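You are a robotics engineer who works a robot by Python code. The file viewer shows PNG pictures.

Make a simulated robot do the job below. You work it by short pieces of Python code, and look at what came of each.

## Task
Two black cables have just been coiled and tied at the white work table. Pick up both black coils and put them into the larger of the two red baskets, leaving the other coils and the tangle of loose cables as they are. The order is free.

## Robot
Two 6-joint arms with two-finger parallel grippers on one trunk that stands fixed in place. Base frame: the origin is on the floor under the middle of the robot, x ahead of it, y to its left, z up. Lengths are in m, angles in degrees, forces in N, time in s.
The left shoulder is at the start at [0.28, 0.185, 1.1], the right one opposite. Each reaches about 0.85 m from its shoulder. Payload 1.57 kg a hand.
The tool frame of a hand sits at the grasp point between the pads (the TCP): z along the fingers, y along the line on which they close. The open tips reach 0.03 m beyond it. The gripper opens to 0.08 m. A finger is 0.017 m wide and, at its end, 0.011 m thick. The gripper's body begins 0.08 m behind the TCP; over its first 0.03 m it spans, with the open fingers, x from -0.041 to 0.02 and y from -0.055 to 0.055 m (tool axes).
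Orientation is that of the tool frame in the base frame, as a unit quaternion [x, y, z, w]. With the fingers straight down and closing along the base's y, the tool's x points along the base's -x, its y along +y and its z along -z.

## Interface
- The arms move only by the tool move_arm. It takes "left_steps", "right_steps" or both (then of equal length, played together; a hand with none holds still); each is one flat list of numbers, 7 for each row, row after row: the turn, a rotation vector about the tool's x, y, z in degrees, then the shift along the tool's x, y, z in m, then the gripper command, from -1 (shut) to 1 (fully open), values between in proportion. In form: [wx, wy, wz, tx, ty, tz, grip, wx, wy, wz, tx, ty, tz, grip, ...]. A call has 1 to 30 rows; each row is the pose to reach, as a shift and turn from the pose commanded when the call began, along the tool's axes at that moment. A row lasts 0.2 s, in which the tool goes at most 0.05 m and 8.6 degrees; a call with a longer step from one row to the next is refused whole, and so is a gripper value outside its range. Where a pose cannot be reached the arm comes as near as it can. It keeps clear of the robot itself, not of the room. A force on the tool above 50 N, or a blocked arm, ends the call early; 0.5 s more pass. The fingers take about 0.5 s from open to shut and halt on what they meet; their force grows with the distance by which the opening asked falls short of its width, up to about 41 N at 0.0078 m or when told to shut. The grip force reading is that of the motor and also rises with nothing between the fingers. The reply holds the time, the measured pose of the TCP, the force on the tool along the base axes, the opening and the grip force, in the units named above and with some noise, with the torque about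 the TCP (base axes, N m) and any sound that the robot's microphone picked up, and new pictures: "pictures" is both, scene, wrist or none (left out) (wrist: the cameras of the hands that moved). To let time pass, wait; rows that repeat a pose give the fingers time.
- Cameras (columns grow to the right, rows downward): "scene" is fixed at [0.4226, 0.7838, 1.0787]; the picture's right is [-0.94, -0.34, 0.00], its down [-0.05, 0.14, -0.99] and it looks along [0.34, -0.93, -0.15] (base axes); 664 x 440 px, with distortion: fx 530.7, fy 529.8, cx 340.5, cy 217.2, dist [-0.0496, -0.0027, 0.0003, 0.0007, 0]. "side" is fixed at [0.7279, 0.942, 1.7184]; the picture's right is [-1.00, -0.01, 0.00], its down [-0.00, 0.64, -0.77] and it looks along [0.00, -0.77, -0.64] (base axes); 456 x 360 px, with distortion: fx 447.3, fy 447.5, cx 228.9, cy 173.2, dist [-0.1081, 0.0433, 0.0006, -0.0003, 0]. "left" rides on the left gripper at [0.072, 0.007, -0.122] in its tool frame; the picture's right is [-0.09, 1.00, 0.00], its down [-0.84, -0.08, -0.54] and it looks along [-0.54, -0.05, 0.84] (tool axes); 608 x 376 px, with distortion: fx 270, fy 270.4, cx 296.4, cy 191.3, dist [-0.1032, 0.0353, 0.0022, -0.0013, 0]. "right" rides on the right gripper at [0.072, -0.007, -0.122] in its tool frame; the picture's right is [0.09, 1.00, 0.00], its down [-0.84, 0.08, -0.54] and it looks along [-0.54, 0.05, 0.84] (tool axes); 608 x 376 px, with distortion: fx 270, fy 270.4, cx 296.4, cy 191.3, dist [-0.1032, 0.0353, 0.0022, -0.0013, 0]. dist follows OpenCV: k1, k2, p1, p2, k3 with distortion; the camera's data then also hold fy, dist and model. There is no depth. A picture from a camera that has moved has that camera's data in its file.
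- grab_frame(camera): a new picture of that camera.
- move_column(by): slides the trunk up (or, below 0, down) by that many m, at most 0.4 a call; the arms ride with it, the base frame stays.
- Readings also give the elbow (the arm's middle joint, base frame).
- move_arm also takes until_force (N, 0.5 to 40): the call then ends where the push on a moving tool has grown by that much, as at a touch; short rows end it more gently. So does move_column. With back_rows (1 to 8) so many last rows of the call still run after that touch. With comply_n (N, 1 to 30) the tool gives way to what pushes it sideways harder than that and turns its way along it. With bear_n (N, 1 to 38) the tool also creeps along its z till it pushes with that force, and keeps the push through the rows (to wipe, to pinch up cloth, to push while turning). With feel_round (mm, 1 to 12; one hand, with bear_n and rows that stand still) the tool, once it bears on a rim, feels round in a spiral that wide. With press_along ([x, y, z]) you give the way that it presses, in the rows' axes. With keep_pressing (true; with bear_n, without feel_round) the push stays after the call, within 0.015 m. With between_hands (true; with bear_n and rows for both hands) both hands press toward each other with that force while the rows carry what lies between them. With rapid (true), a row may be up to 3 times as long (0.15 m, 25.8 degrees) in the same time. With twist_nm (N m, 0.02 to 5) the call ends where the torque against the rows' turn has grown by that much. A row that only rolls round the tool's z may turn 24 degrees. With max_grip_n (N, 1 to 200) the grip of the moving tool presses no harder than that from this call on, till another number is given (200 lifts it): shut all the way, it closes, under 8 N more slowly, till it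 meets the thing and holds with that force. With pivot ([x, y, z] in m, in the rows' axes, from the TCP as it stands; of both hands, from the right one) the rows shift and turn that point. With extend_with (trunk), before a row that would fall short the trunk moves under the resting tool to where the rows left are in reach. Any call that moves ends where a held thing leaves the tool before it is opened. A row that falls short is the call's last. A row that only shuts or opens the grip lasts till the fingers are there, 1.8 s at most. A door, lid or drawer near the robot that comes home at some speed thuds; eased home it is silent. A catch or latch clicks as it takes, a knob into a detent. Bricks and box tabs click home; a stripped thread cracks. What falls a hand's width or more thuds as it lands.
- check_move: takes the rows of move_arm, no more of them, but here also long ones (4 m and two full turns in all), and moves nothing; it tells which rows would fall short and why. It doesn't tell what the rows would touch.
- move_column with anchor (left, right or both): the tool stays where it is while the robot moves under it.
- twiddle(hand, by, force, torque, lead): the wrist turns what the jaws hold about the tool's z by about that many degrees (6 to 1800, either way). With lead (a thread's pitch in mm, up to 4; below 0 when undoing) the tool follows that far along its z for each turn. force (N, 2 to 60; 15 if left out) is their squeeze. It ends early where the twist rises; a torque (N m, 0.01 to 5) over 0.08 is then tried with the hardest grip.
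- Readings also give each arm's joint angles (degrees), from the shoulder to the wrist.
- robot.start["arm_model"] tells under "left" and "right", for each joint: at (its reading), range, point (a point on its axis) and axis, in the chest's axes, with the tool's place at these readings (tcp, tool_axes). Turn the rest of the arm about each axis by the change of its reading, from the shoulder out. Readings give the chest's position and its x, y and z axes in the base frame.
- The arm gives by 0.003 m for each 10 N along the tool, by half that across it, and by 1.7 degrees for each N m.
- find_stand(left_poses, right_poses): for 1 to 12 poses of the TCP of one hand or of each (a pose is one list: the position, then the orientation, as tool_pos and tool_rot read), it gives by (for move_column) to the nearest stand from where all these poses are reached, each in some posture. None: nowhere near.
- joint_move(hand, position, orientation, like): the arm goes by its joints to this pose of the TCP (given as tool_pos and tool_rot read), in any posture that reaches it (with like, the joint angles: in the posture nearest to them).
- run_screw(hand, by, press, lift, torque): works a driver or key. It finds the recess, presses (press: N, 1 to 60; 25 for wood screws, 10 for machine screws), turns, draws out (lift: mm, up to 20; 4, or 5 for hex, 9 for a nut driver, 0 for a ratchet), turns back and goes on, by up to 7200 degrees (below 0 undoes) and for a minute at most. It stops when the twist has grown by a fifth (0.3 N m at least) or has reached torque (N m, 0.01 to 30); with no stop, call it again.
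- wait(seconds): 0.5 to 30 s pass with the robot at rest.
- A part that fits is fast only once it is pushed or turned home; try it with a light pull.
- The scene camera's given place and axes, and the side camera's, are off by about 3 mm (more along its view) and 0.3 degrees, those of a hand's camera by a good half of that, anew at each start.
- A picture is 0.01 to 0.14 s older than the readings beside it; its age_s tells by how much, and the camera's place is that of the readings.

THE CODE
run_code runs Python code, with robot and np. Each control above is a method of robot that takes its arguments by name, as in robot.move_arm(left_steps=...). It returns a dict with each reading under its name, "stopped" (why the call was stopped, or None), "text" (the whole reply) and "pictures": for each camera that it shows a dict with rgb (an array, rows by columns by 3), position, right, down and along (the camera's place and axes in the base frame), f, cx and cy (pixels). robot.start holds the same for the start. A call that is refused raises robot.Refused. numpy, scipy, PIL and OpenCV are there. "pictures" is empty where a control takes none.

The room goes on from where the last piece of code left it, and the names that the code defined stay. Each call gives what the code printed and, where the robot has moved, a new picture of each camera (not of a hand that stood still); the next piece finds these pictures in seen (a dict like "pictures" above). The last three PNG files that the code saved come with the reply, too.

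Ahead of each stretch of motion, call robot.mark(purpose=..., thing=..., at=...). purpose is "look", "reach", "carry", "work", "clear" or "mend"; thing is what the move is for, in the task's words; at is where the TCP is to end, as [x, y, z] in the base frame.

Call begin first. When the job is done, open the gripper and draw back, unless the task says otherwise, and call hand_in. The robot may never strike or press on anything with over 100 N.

Request:
begin()

```text
The code runs in /workdir/runs/start0.
time: 0.0
left_tool_pos: [0.5541, 0.2777, 1.1598]
left_tool_rot: [0.0, 1.0, 0.0, 0.0]
left_wrist_force: [0.2, -0.4, 0.7]
left_wrist_torque: [0.0, -0.04, -0.01]
left_opening: 0.0798
left_finger_force: 0.1
left_joint angles: [18.9, -6.2, 0.0, 112.1, 0.0, 74.1, -18.9]
left_elbow: [0.2813, 0.184, 1.4326]
right_tool_pos: [0.5636, -0.2304, 1.1591]
right_tool_rot: [-0.001, 1.0, 0.0, -0.001]
right_wrist_force: [-0.4, -0.5, 0.5]
right_wrist_torque: [-0.01, -0.01, -0.05]
right_opening: 0.08
right_finger_force: 0.0
right_joint angles: [9.0, -6.7, 0.0, 112.5, 0.0, 74.1, -9.0]
right_elbow: [0.2779, -0.1833, 1.4307]
trunk travel left (down, up): [-0.695, 0.295]
chest position: [0.2797, -0.0011, 1.0992]
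chest axes: [[1.0, -0.0002, -0.0001], [0.0002, 1.0, 0.0], [0.0001, 0.0, 1.0]]
at 0 s; pictures: scene, right, left, side
```

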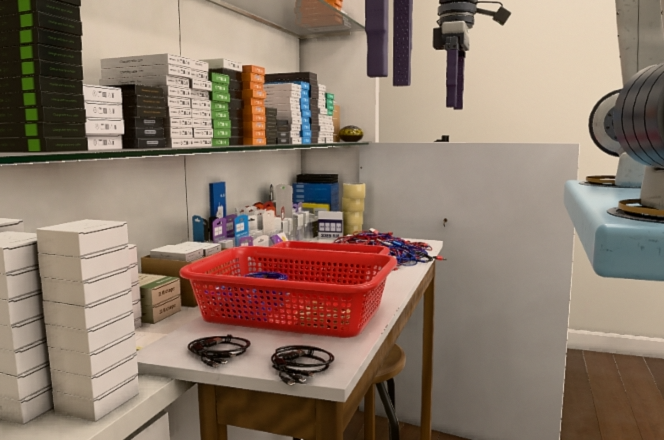

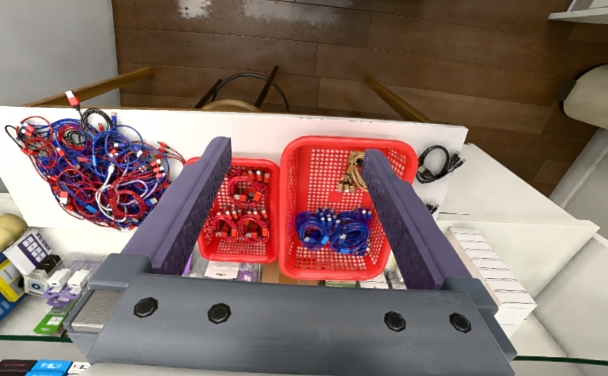

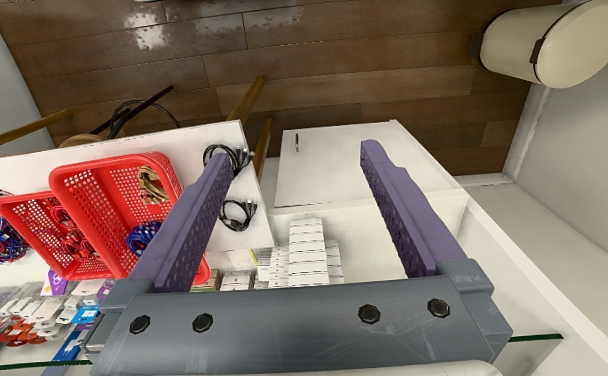

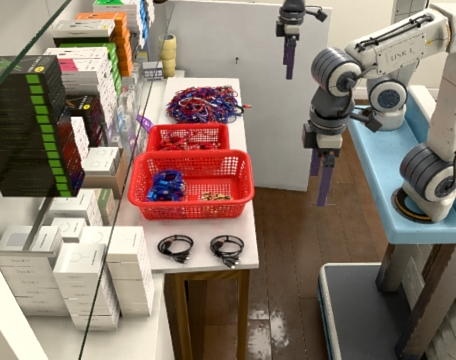

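```python
import cv2, numpy as np
from PIL import Image
from scipy.spatial.transform import Rotation as R
S=robot.start
print(S.keys())
P=S['pictures']
for k,v in P.items():
    print(k,{a:(b if a!='rgb' else b.shape) for a,b in v.items()})
print(S['arm_model'])
def crop(p,box,s,name):
    im=Image.fromarray(p['rgb']).crop(box)
    im=im.resize((im.width*s,im.height*s),Image.BICUBIC); im.save(name)
crop(P['scene'],(160,220,440,420),4,'a.png')
crop(P['side'],(110,110,290,290),6,'b.png')
crop(P['left'],(130,100,330,280),5,'c.png')
```

```text
dict_keys(['stopped', 'text', 'time', 'left_tool_pos', 'left_tool_rot', 'left_wrist_force', 'left_wrist_torque', 'left_opening', 'left_finger_force', 'left_joint angles', 'left_elbow', 'right_tool_pos', 'right_tool_rot', 'right_wrist_force', 'right_wrist_torque', 'right_opening', 'right_finger_force', 'right_joint angles', 'right_elbow', 'trunk travel left (down, up)', 'chest position', 'chest axes', 'pictures', 'arm_model'])
scene {'position': array([0.4226, 0.7838, 1.0787]), 'right': array([-0.9402, -0.3406,  0.    ]), 'down': array([-0.051 ,  0.1407, -0.9887]), 'along': array([ 0.3368, -0.9296, -0.1497]), 'f': 530.7, 'cx': 340.5, 'cy': 217.2, 'fy': 529.8, 'dist': array([-0.0496, -0.0027,  0.0003,  0.0007,  0.    ]), 'model': 'radial', 'age_s': 0.048, 'rgb': (440, 664, 3)}
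right {'position': array([ 0.4912, -0.2352,  1.2819]), 'right': array([-0.0917,  0.9958, -0.0014]), 'down': array([0.8362, 0.0778, 0.5429]), 'along': array([ 0.5407,  0.0487, -0.8397]), 'f': 270.0, 'cx': 296.4, 'cy': 191.3, 'fy': 270.4, 'dist': array([-0.1032,  0.0353,  0.0022, -0.0013,  0.    ]), 'model': 'radial', 'age_s': 0.041, 'rgb': (376, 608, 3)}
left {'position': array([0.4818, 0.2857, 1.2822]), 'right': array([9.240e-02, 9.957e-01, 9.000e-04]), 'down': array([ 0.836 , -0.078 ,  0.5431]), 'along': array([ 0.5409, -0.0495, -0.8396]), 'f': 270.0, 'cx': 296.4, 'cy': 191.3, 'fy': 270.4, 'dist': array([-0.1032,  0.0353,  0.0022, -0.0013,  0.    ]), 'model': 'radial', 'age_s': 0.048, 'rgb': (376, 608, 3)}
side {'position': array([0.7279, 0.942 , 1.7184]), 'right': array([-1.    , -0.0057,  0.    ]), 'down': array([-0.0036,  0.6354, -0.7722]), 'along': array([ 0.0044, -0.7721, -0.6354]), 'f': 447.3, 'cx': 228.9, 'cy': 173.2, 'fy': 447.5, 'dist': array([-0.1081,  0.0433,  0.0006, -0.0003,  0.    ]), 'model': 'radial', 'age_s': 0.04, 'rgb': (360, 456, 3)}
{'left': {'at': [18.9, -6.21, 0.0, 112.08, -0.01, 74.11, -18.9], 'range': [[-112.0, 112.0], [-18.0, 155.0], [0.0, 0.0], [2.0, 147.0], [-164.0, 164.0], [-115.0, 115.0], [-172.0, 172.0]], 'point': [[-0.0001, 0.185, -0.0999], [-0.0001, 0.185, 0.0001], [-0.0102, 0.1815, 0.0981], [-0.0003, 0.1849, 0.3306], [0.0937, 0.2171, 0.3393], [0.274, 0.2788, 0.2851], [0.2741, 0.2788, 0.2151]], 'axis': [[-0.0001, 0.0, 1.0], [-0.3239, 0.9461, 0.0], [0.0, 0.0, 0.0], [-0.3239, 0.9461, 0.0], [-0.91, -0.3115, 0.2735], [-0.3238, 0.9461, 0.0001], [-0.0002, -0.0002, 1.0]], 'slides': [False, False, False, False, False, False, False], 'tcp': [0.2741, 0.2789, 0.0601], 'tool_axes': [[-1.0, 0.0002, -0.0002], [0.0002, 1.0, 0.0002], [0.0002, 0.0002, -1.0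]]}, 'right': {'at': [9.03, -6.65, 0.0, 112.52, 0.0, 74.14, -9.02], 'range': [[-112.0, 112.0], [-18.0, 155.0], [0.0, 0.0], [2.0, 147.0], [-164.0, 164.0], [-115.0, 115.0], [-172.0, 172.0]], 'point': [[-0.0001, -0.185, -0.0999], [-0.0001, -0.185, 0.0001], [-0.0114, -0.1832, 0.098], [-0.0029, -0.1846, 0.3306], [0.0953, -0.2002, 0.3393], [0.2835, -0.2301, 0.2851], [0.2835, -0.2301, 0.2151]], 'axis': [[0.0001, 0.0, -1.0], [0.157, 0.9876, 0.0], [0.0, 0.0, 0.0], [0.157, 0.9876, 0.0], [0.95, -0.151, -0.2733], [0.1569, 0.9876, 0.0], [0.0, 0.0, -1.0]], 'slides': [False, False, False, False, False, False, False], 'tcp': [0.2835, -0.2301, 0.0601], 'tool_axes': [[-1.0, 0.0002, 0.0], [0.0002, 1.0, 0.0], [0.0, 0.0, -1.0]]}}
at 0 s; pictures: a.png, b.png, c.png
```

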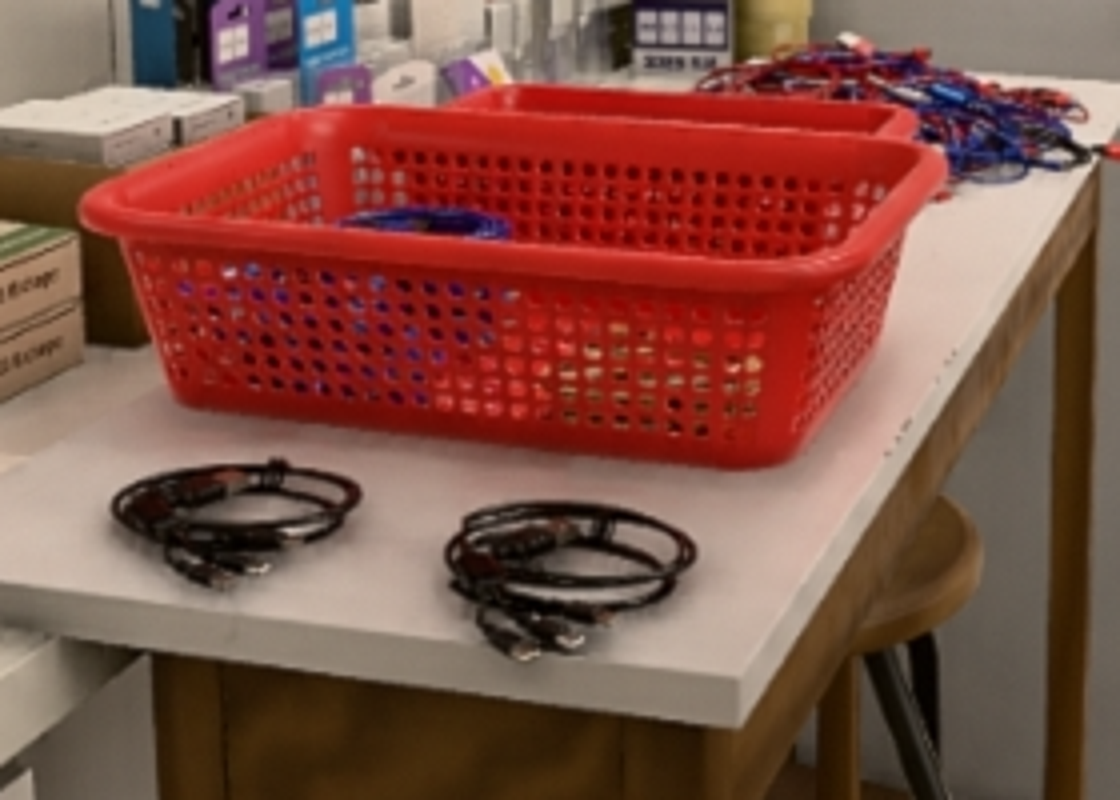

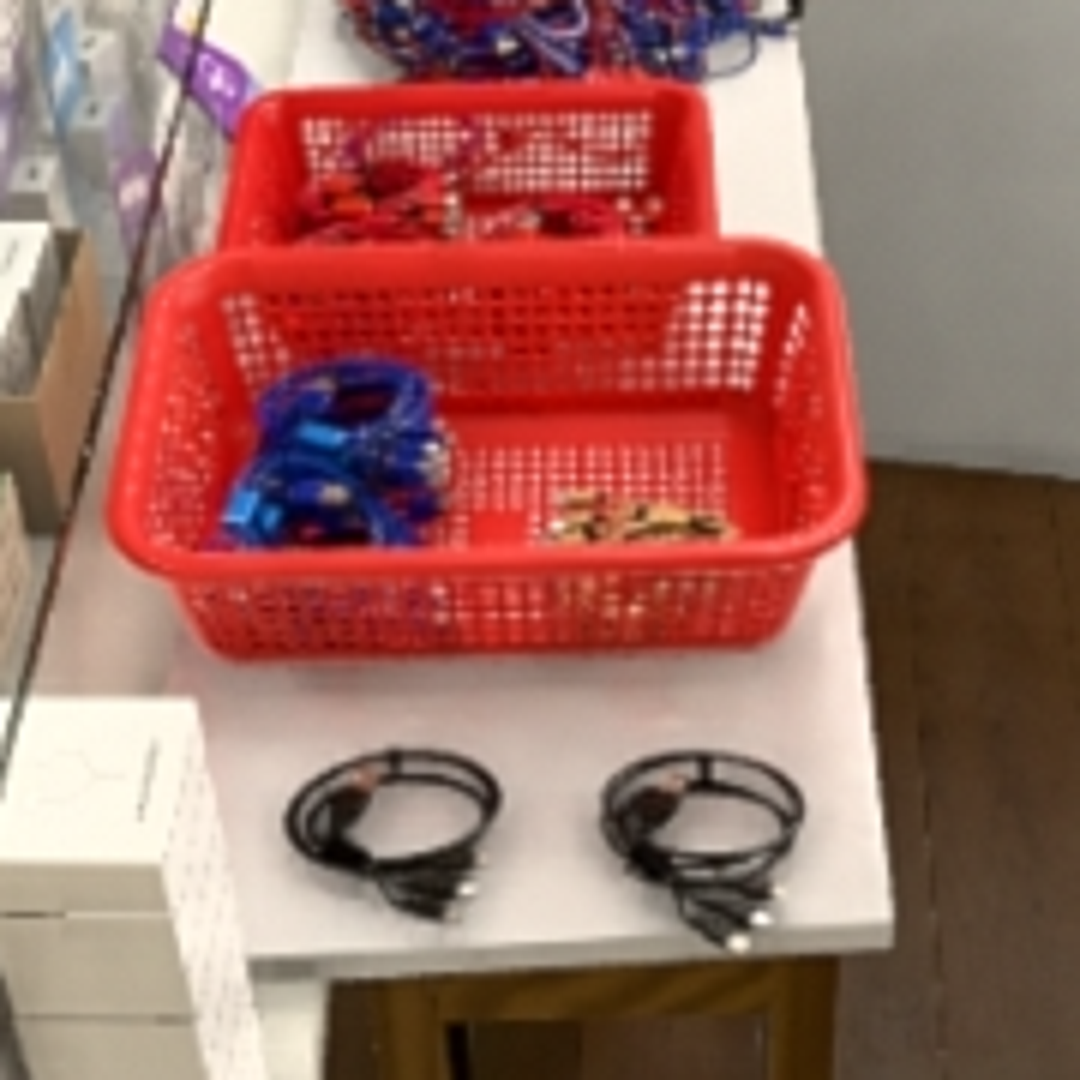

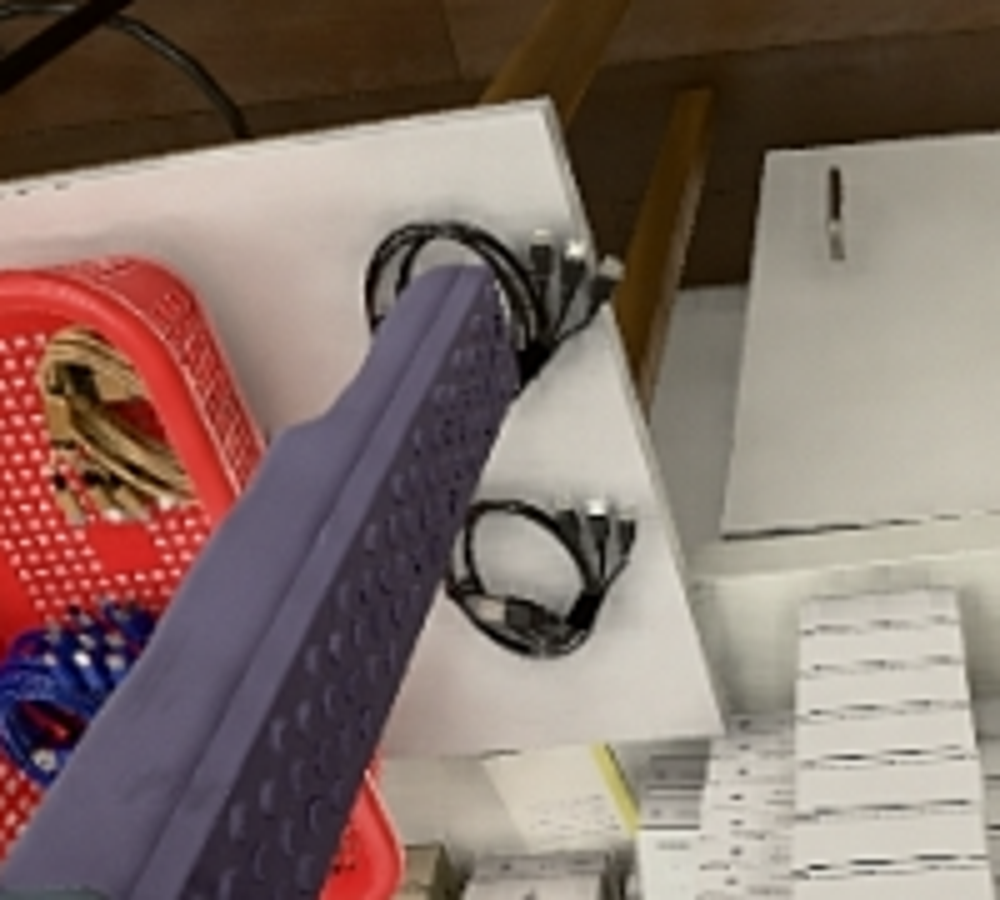

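```python
def KD(p):
    return np.array([[p['f'],0,p['cx']],[0,p.get('fy',p['f']),p['cy']],[0,0,1.]]),np.array(p['dist'],float)
def ray(p,uv):
    K,D=KD(p)
    n=cv2.undistortPointsIter(np.array([[uv]],float),K,D,None,None,(3,100,1e-9))[0,0]
    d=p['right']*n[0]+p['down']*n[1]+p['along']
    return np.array(p['position']),d/np.linalg.norm(d)
def proj(p,X):
    K,D=KD(p); X=np.atleast_2d(X)-p['position']
    c=np.stack([X@p['right'],X@p['down'],X@p['along']],1)
    return cv2.projectPoints(c,np.zeros(3),np.zeros(3),K,D)[0][:,0]
def onz(p,uv,z):
    o,d=ray(p,uv); return o+d*(z-o[2])/d[2]
def tri(*obs):
    A=np.zeros((3,3));b=np.zeros(3)
    for p,uv in obs:
        o,d=ray(p,uv);M=np.eye(3)-np.outer(d,d);A+=M;b+=M@o
    X=np.linalg.solve(A,b)
    return X.round(4),[ (proj(p,X)[0]-uv).round(1) for p,uv in obs]
sc=lambda x,y:(P['scene'],(160+(x+.5)/4-.5,220+(y+.5)/4-.5))
sd=lambda x,y:(P['side'],(110+(x+.5)/6-.5,110+(y+.5)/6-.5))
lf=lambda x,y:(P['left'],(130+(x+.5)/5-.5,100+(y+.5)/5-.5))
print('table corner',tri(sc(741,678),sd(893,917),lf(545,99)))
print('tie far',tri(sc(277,466),sd(395,756)))
print('tie near',tri(sc(603,525),sd(705,770)))
print('plug near',tri(sc(524,652),sd(738,941),lf(610,268)))
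print('plug near2',tri(sc(570,640),sd(760,917),lf(575,250)))
print('plug far2',tri(sc(258,567),sd(466,887),lf(597,508)))
print('usb far',tri(sc(230,480),sd(366,777),lf(490,608)))
crop(P['right'],(260,110,480,300),5,'a.png')
crop(P['side'],(0,0,456,360),3,'b.png')
crop(P['scene'],(0,0,664,440),2,'c.png')
```

```text
table corner (array([0.6472, 0.1484, 0.741 ]), [array([-0.5, -0.5]), array([1.2, 1.4]), array([-1.3,  1.7])])
tie far (array([0.8894, 0.0492, 0.7467]), [array([-0.3,  0.2]), array([ 0.1, -0.1])])
tie near (array([0.7377, 0.0556, 0.7451]), [array([-0.5,  0.3]), array([ 0.2, -0.2])])
plug near (array([0.7209, 0.1642, 0.7454]), [array([-0.6, -0.6]), array([0.5, 0.8]), array([-0.8,  0.4])])
plug near2 (array([0.7106, 0.1503, 0.7454]), [array([-1. , -0.7]), array([0.6, 0.8]), array([-0.9,  0.2])])
plug far2 (array([0.847 , 0.1337, 0.7445]), [array([-1. , -0.7]), array([0.6, 1.1]), array([-1.1,  0.4])])
usb far (array([0.901 , 0.0681, 0.7474]), [array([-0.7, -0.7]), array([0.4, 1. ]), array([-0.9,  0.3])])
at 0 s; pictures: a.png, b.png, c.png
```

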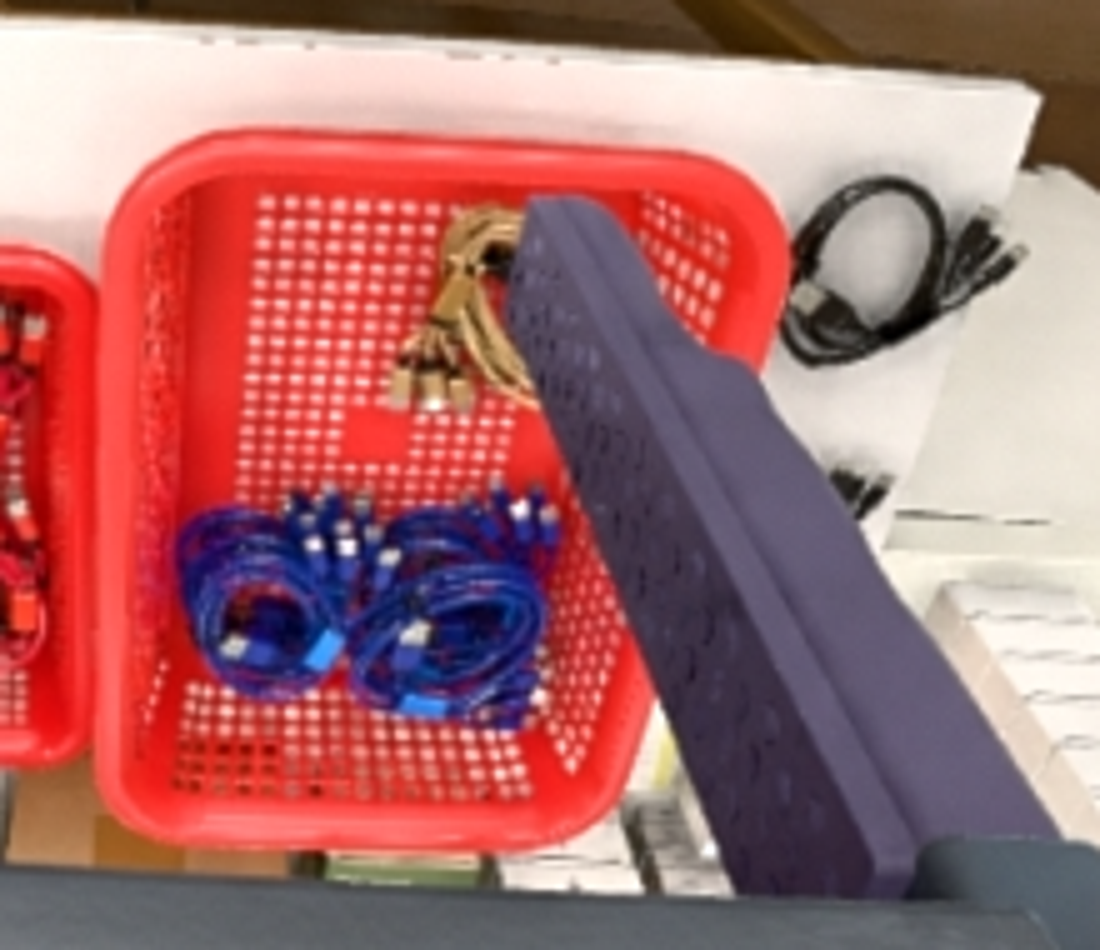

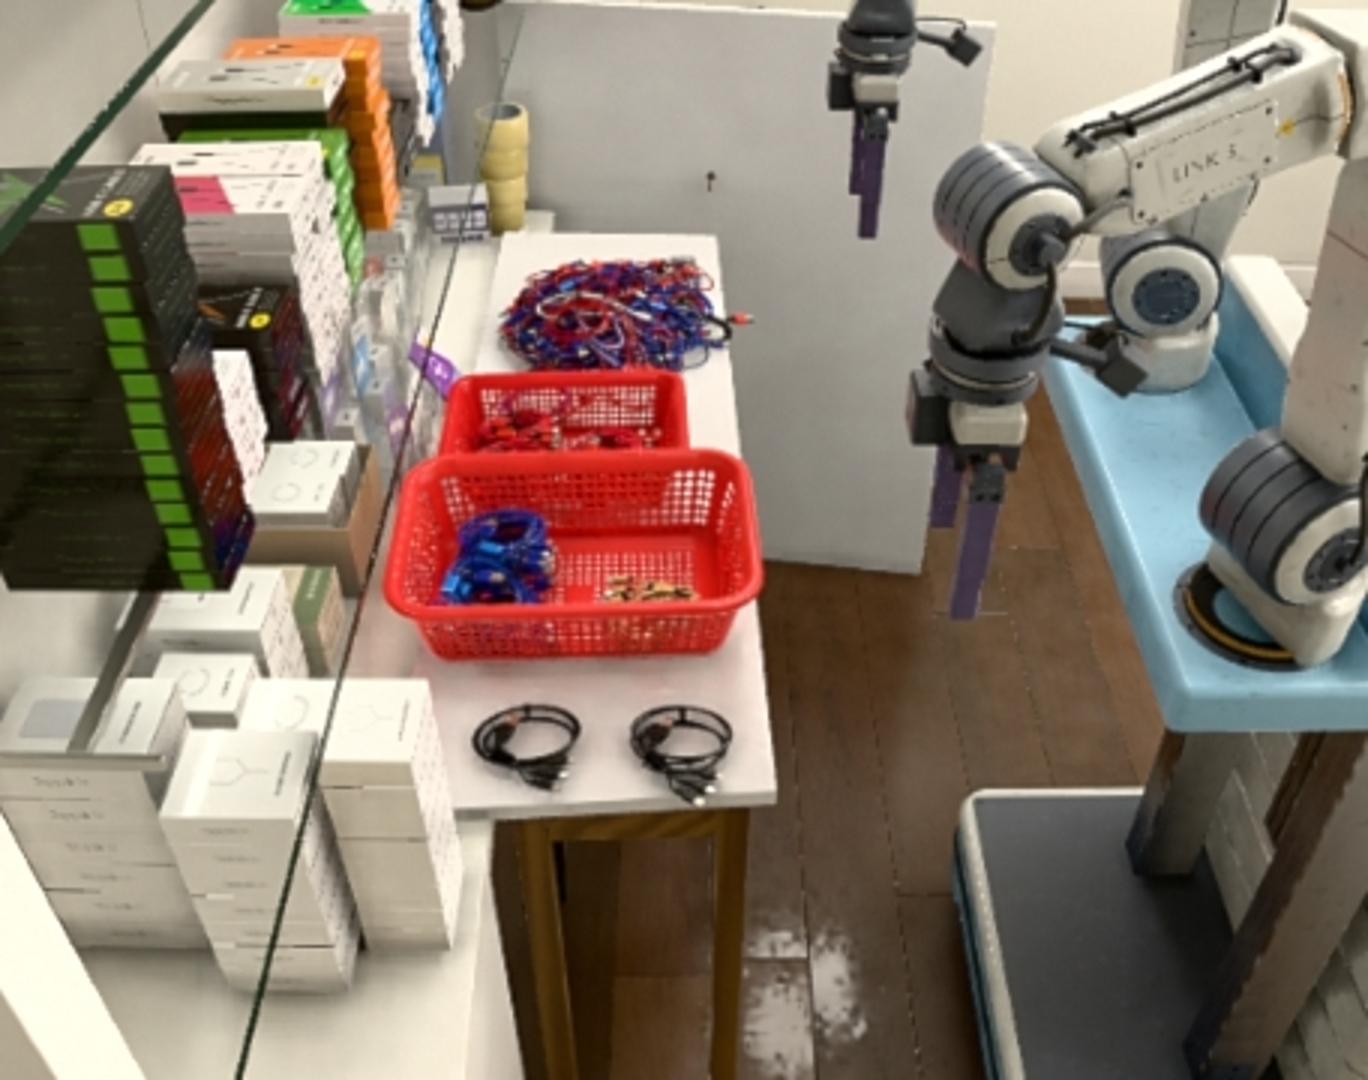

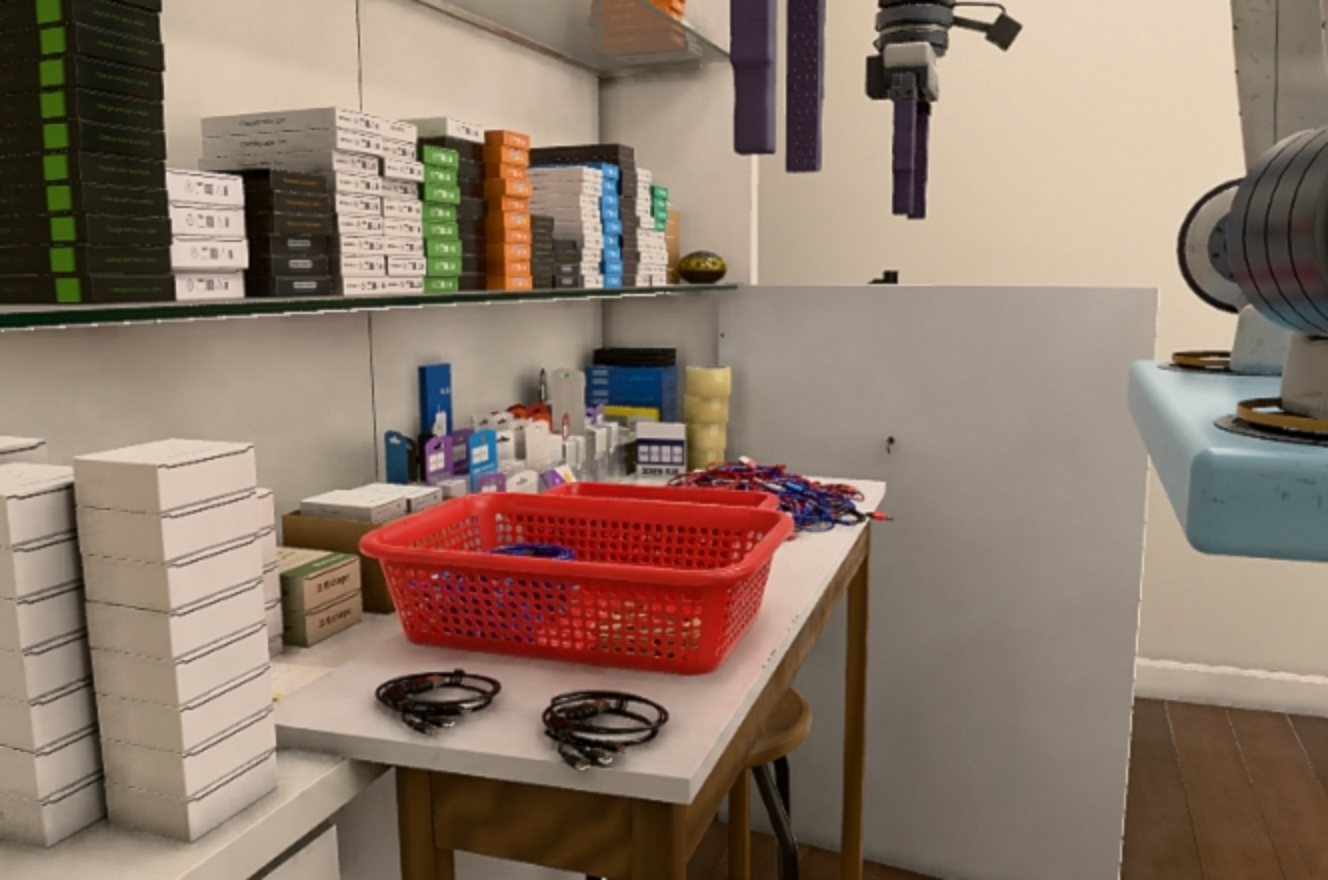

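```python
def ortho(p,z,x0,x1,y0,y1,s=2500,step=0.02):
    # image up = +x , left = +y
    H=int((x1-x0)*s);W=int((y1-y0)*s)
    xs=x1-(np.arange(H)+.5)/s; ys=y1-(np.arange(W)+.5)/s
    X,Y=np.meshgrid(xs,ys,indexing='ij')
    Q=np.stack([X.ravel(),Y.ravel(),np.full(X.size,z)],1)-p['position']
    a=Q@p['right']/(Q@p['along']);b=Q@p['down']/(Q@p['along'])
    k1,k2,p1,p2,k3=p['dist'];r2=a*a+b*b;g=1+k1*r2+k2*r2*r2
    u=p['f']*(a*g+2*p1*a*b+p2*(r2+2*a*a))+p['cx'];v=p['fy']*(b*g+p1*(r2+2*b*b)+2*p2*a*b)+p['cy']
    im=cv2.remap(np.ascontiguousarray(p['rgb']),u.reshape(H,W).astype('f4'),v.reshape(H,W).astype('f4'),cv2.INTER_CUBIC)
    ov=im.copy()
    for x in np.arange(np.ceil(x0/step)*step,x1,step):
        r=int((x1-x)*s);cv2.line(ov,(0,r),(W,r),(0,200,0),1)
    for y in np.arange(np.ceil(y0/step)*step,y1,step):
        c=int((y1-y)*s);cv2.line(ov,(c,0),(c,H),(0,200,0),1)
    im=cv2.addWeighted(im,.65,ov,.35,0)
    for x in np.arange(np.ceil(x0/step)*step,x1,step):
        cv2.putText(im,'%.2f'%x,(2,int((x1-x)*s)-2),0,.4,(0,90,255),1)
    for y in np.arange(np.ceil(y0/step)*step,y1,step):
        cv2.putText(im,'%.2f'%y,(int((y1-y)*s)+1,12),0,.4,(0,90,255),1)
    return im
Image.fromarray(np.hstack([ortho(P['side'],.747,.63,1.0,0,.2),ortho(P['left'],.747,.63,1.0,0,.2)])).save('a.png')
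Image.fromarray(np.hstack([ortho(P['side'],.835,.62,1.04,-.32,.04,2000),ortho(P['right'],.835,.62,1.04,-.32,.04,2000)])).save('b.png')
Image.fromarray(ortho(P['right'],.746,.62,1.04,-.32,.04,2400)).save('c.png')
s3=lambda x,y:(P['side'],((x+.5)/3-.5,(y+.5)/3-.5))
c2=lambda x,y:(P['scene'],((x+.5)/2-.5,(y+.5)/2-.5))
print('box top',tri(s3(428,681),c2(254,443)), tri(s3(415,762),c2(156,467)))
# shelf edge: intersection of two planes
def plane(a,b):
    o,d=ray(*a);_,e=ray(*b);n=np.cross(d,e);return n,n@o
n1,d1=plane(s3(243,1070),s3(445,290));n2,d2=plane(c2(0,316),c2(735,286))
for y in (.3,0,-.3):
    print(y,np.linalg.solve([[n1[0],n1[2]],[n2[0],n2[2]]],[d1-n1[1]*y,d2-n2[1]*y]))
n1,d1=plane(s3(0,240),s3(205,0));n2,d2=plane(c2(655,5),c2(728,55))
for y in (.3,0,-.3):
    print(y,np.linalg.solve([[n1[0],n1[2]],[n2[0],n2[2]]],[d1-n1[1]*y,d2-n2[1]*y]))
```

```text
box top (array([0.9324, 0.2242, 0.9669]), [array([ 0.2, -0.2]), array([-0.5,  0.3])]) (array([0.9309, 0.307 , 0.9658]), [array([-0.4,  0.6]), array([ 1.1, -0.6])])
0.3 [0.96764376 1.05837503]
0 [0.97129907 1.05843195]
-0.3 [0.97495439 1.05848888]
0.3 [1.00178273 1.47933335]
0 [1.00587828 1.47818266]
-0.3 [1.00997383 1.47703198]
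at 0 s; pictures: a.png, b.png, c.png
```

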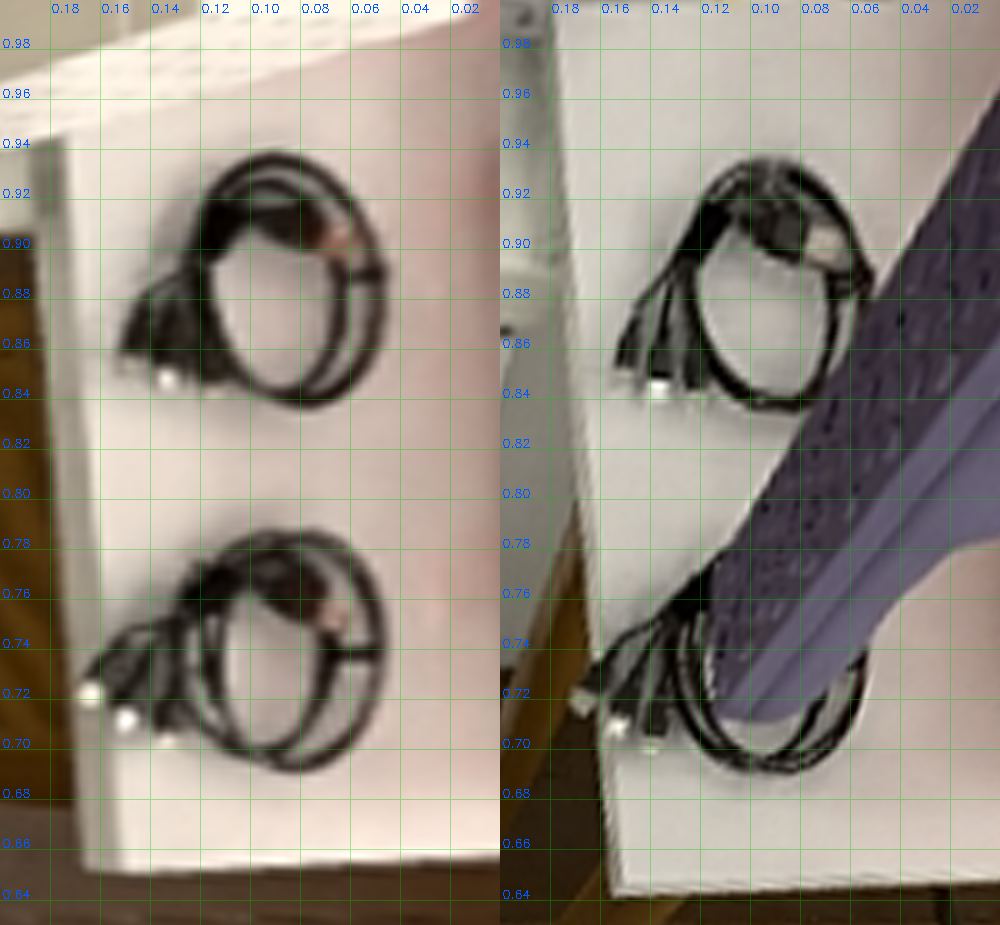

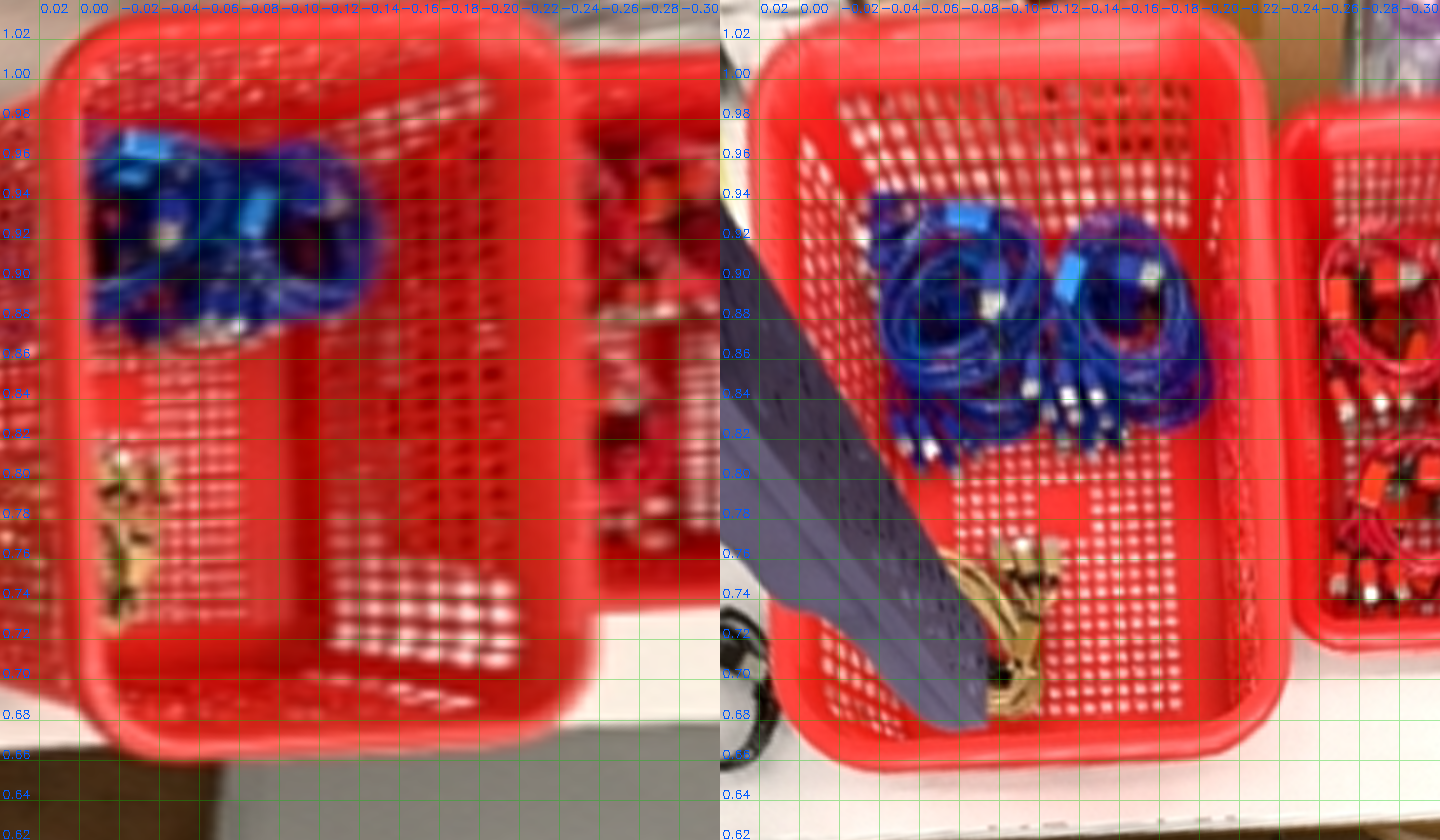

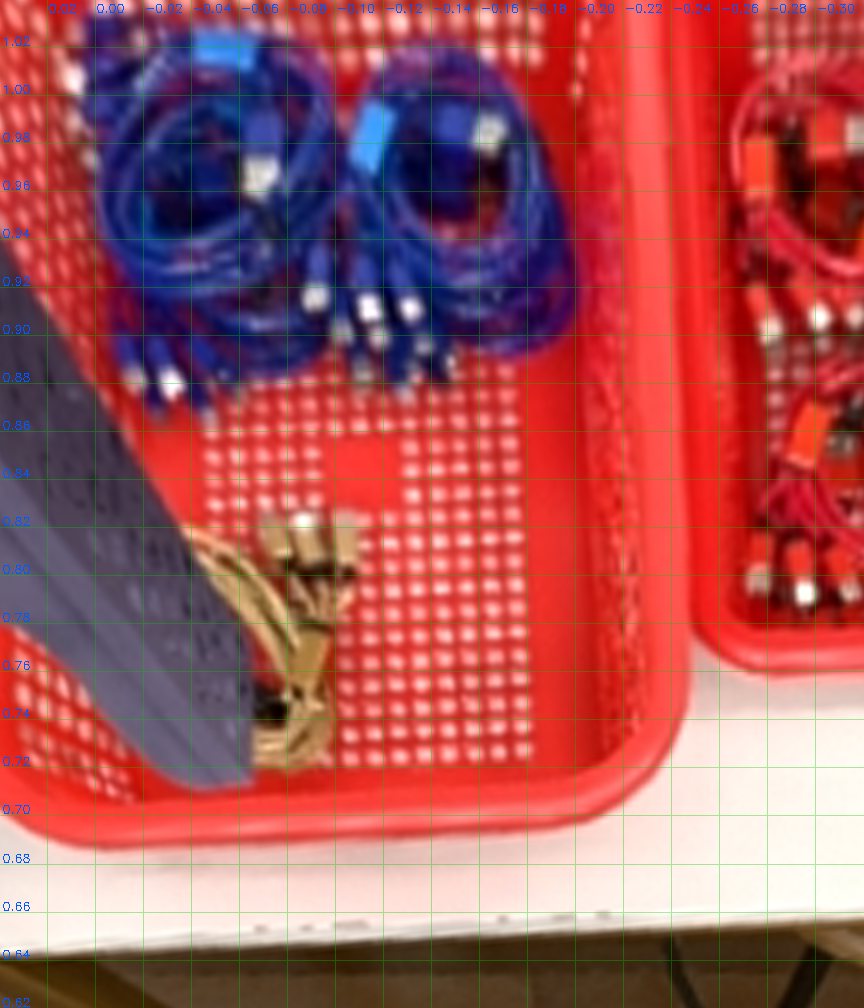

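```python
from scipy.spatial.transform import Slerp
from scipy.interpolate import CubicSpline
R0=R.from_quat([0,1,0,0])
def yaw(a): return R.from_euler('z',a,degrees=True)*R0
last=S
def g(w): return float(np.clip(w/0.04-1,-1,1))
def bez(pts,n=400):
    pts=np.array(pts,float);t=np.linspace(0,1,n)[:,None,None]
    c=np.repeat(pts[None],n,0)
    while c.shape[1]>1: c=c[:,:-1]*(1-t)+c[:,1:]*t
    return c[:,0]
def plan(ctrl,rot,g0,g1,v=0.042,w=7.5,rspan=(0,1),curve=None):
    p0=np.array(last['left_tool_pos']);r0=R.from_quat(last['left_tool_rot'])
    C=bez([p0]+list(ctrl)) if curve is None else curve
    L=np.r_[0,np.cumsum(np.linalg.norm(np.diff(C,axis=0),axis=1))]
    rv=(r0.inv()*rot).as_rotvec(degrees=True)
    for n in range(2,31):
        k=np.arange(n)+.5; sp=np.minimum(1,np.minimum(k,n-k)/2.5); s=np.cumsum(sp)/sp.sum()
        Q=np.stack([np.interp(s*L[-1],L,C[:,i]) for i in range(3)],1)
        u=np.clip((s-rspan[0])/(rspan[1]-rspan[0]),0,1)
        if np.linalg.norm(np.diff(np.vstack([p0,Q]),axis=0),axis=1).max()<=v and np.diff(np.r_[0,u]).max()*np.linalg.norm(rv)<=w: break
    rows=np.hstack([u[:,None]*rv,r0.inv().apply(Q-p0),(g0+(g1-g0)*s)[:,None]])
    return [float(x) for x in rows.ravel()],Q
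def go(rows,**k):
    global last
    last=robot.move_arm(left_steps=rows,**k)
    print('\n'.join(l for l in last['text'].split('\n') if not l.startswith(('right','chest axes','trunk'))),'\nstopped:',last['stopped'])
    return last
for p in ([.695,.09,.772],[.84,.088,.772],[.775,-.15,.776],[.745,-.15,.776],[.775,-.15,.93]):
    print(p,robot.find_stand(left_poses=[p+list(yaw(-90).as_quat())])['text'])
rows,Q=plan([[.69,.095,1.0],[.695,.09,.85]],yaw(-90),1,g(.04))
print(Q.round(3)); print(robot.check_move(left_steps=rows)['text'])
```

```text
[0.695, 0.09, 0.772] by: 0.0
[0.84, 0.088, 0.772] by: -0.1
[0.775, -0.15, 0.776] by: None
[0.745, -0.15, 0.776] by: -0.1
[0.775, -0.15, 0.93] by: None
[[0.557 0.274 1.156]
 [0.566 0.261 1.145]
 [0.582 0.241 1.126]
 [0.597 0.221 1.106]
 [0.611 0.201 1.085]
 [0.625 0.183 1.063]
 [0.638 0.165 1.04 ]
 [0.651 0.148 1.016]
 [0.662 0.133 0.991]
 [0.673 0.119 0.964]
 [0.682 0.107 0.936]
 [0.689 0.098 0.906]
 [0.693 0.092 0.875]
 [0.695 0.09  0.856]
 [0.695 0.09  0.85 ]]
every row is in reach
at 0 s; pictures: scene, side
```

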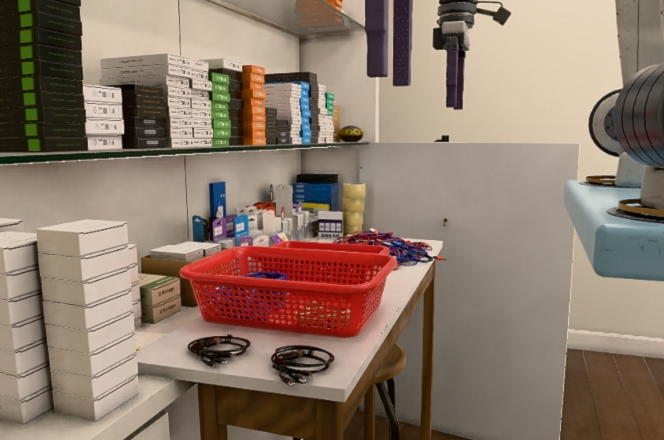

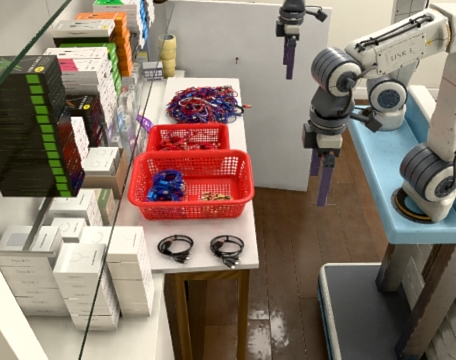

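```python
from scipy.optimize import least_squares
AM=S['arm_model'];CH=np.array(S['chest position'])
def fk(h,q):
    m=AM[h];T=np.eye(4);pts=[]
    for a0,p,ax,qq in zip(m['at'],m['point'],m['axis'],q):
        pts.append((T@np.r_[p,1])[:3]+CH)
        Rm=R.from_rotvec(np.array(ax)*np.radians(qq-a0)).as_matrix();A=np.eye(4);A[:3,:3]=Rm;A[:3,3]=p-Rm@np.array(p);T=T@A
    return (T@np.r_[m['tcp'],1])[:3]+CH,R.from_matrix(T[:3,:3]@np.array(m['tool_axes']).T),np.array(pts)
def ik(h,p,r):
    def f(q):
        a,b,_=fk(h,q);return np.r_[(a-p)*10,(b.inv()*r).as_rotvec(),q[2]*.01]
    s=least_squares(f,[0,40,0,70,0,70,0.]);return s.x.round(0),round(float(np.abs(s.fun).max()),3)
def chk(h,p,r):
    p0=np.array(last[h+'_tool_pos']);r0=R.from_quat(last[h+'_tool_rot'])
    row=list(np.r_[(r0.inv()*r).as_rotvec(degrees=True),r0.inv().apply(np.array(p)-p0),1.])
    return robot.check_move(**{h+'_steps':[float(x) for x in row]})['text']
def lean(ax,a): return R.from_euler(ax,a,degrees=True)
for h,p,r,n in [('left',[.84,.088,.772],yaw(-90),''),('left',[.84,.088,.92],yaw(-90),''),('left',[.84,.088,.772],lean('y',-8)*yaw(-90),'fwd8'),
  ('left',[.745,-.15,.776],yaw(-90),''),('left',[.775,-.15,.776],lean('y',-10)*yaw(-90),'fwd10'),('left',[.775,-.145,.776],lean('x',-15)*yaw(-90),'side15'),
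  ('left',[.88,.058,.772],lean('y',-20)*yaw(0),'fwd20'),
  ('right',[.695,.09,.772],yaw(90),''),('right',[.738,.06,.772],yaw(0),''),('right',[.78,-.15,.776],yaw(90),'')]:
    print(h,p,n,ik(h,np.array(p),r),chk(h,p,r))
```

```text
left [0.84, 0.088, 0.772]  (array([-10.,  73.,   0.,  58.,  -0.,  49., -80.]), 0.0) every row is in reach
left [0.84, 0.088, 0.92]  (array([-10.,  57.,   0.,  61.,  -0.,  62., -80.]), 0.0) every row is in reach
left [0.84, 0.088, 0.772] fwd8 (array([-10.,  68.,  -0.,  71.,  -3.,  34., -78.]), 0.0) every row is in reach
left [0.745, -0.15, 0.776]  (array([-36.,  73.,  -0.,  56.,   0.,  51., -54.]), 0.0) every row is in reach
left [0.775, -0.15, 0.776] fwd10 (array([-36.,  72.,  -0.,  59.,  -9.,  41., -47.]), 0.0) every row is in reach
left [0.775, -0.145, 0.776] side15 (array([-29.,  73.,   0.,  59.,  20.,  42., -75.]), 0.0) every row is in reach
left [0.88, 0.058, 0.772] fwd20 (array([-14.,  70.,  -0.,  69., -12.,  22.,  24.]), 0.0) every row is in reach
right [0.695, 0.09, 0.772]  (array([-34.,  62.,  -0.,  84.,   0.,  34., -56.]), 0.0) every row is in reach
right [0.738, 0.06, 0.772]  (array([-28.,  65.,  -0.,  77.,   0.,  38.,  28.]), 0.0) every row is in reach
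right [0.78, -0.15, 0.776]  (array([ -4.,  62.,   0.,  83.,  -0.,  35., -86.]), 0.0) every row is in reach
at 0 s; pictures: scene, side
```

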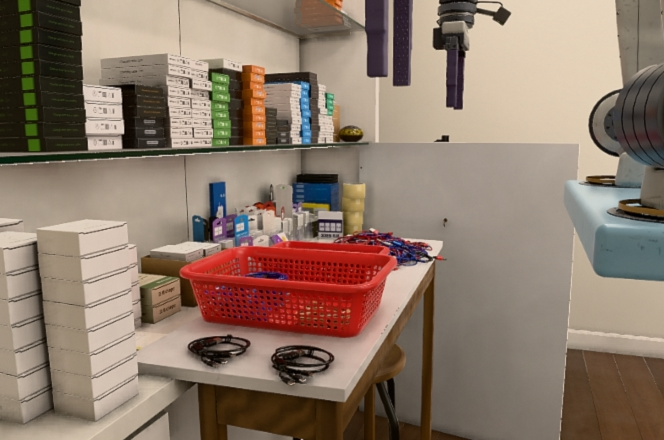

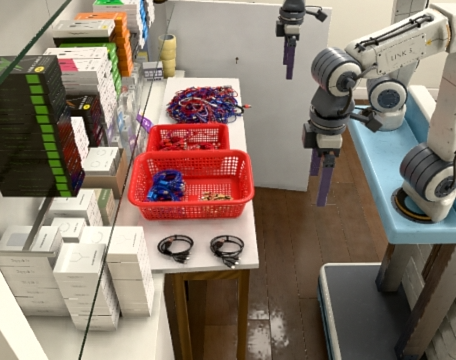

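```python
robot.mark(purpose="reach",thing="near black coil",at=[.695,.09,.773])
rows,Q=plan([[.69,.095,1.0],[.695,.09,.83]],yaw(-90),1,g(.04))
r=go(rows,pictures='both')
W1=r['pictures']
crop(W1['left'],(150,30,490,290),4,'a.png')
Image.fromarray(ortho(W1['left'],.746,.63,.96,0,.2,3000,.01)).save('b.png')
```

```text
time: 3.6
left_tool_pos: [0.6942, 0.0909, 0.8301]
left_tool_rot: [0.708, 0.706, 0.001, -0.001]
left_wrist_force: [0.1, -1.0, -0.1]
left_wrist_torque: [0.0, 0.01, 0.02]
left_opening: 0.0399
left_finger_force: 0.0
left_joint angles: [-12.8, 46.7, 0.0, 106.7, -0.3, 26.7, -77.1]
left_elbow: [0.5349, 0.1284, 1.3005]
left joints allow a turn about the tool's z of: [90.0, -250.0]
chest position: [0.2797, -0.001, 1.0992] 
stopped: None
at 4 s; pictures: scene, left, side, a.png, b.png
```

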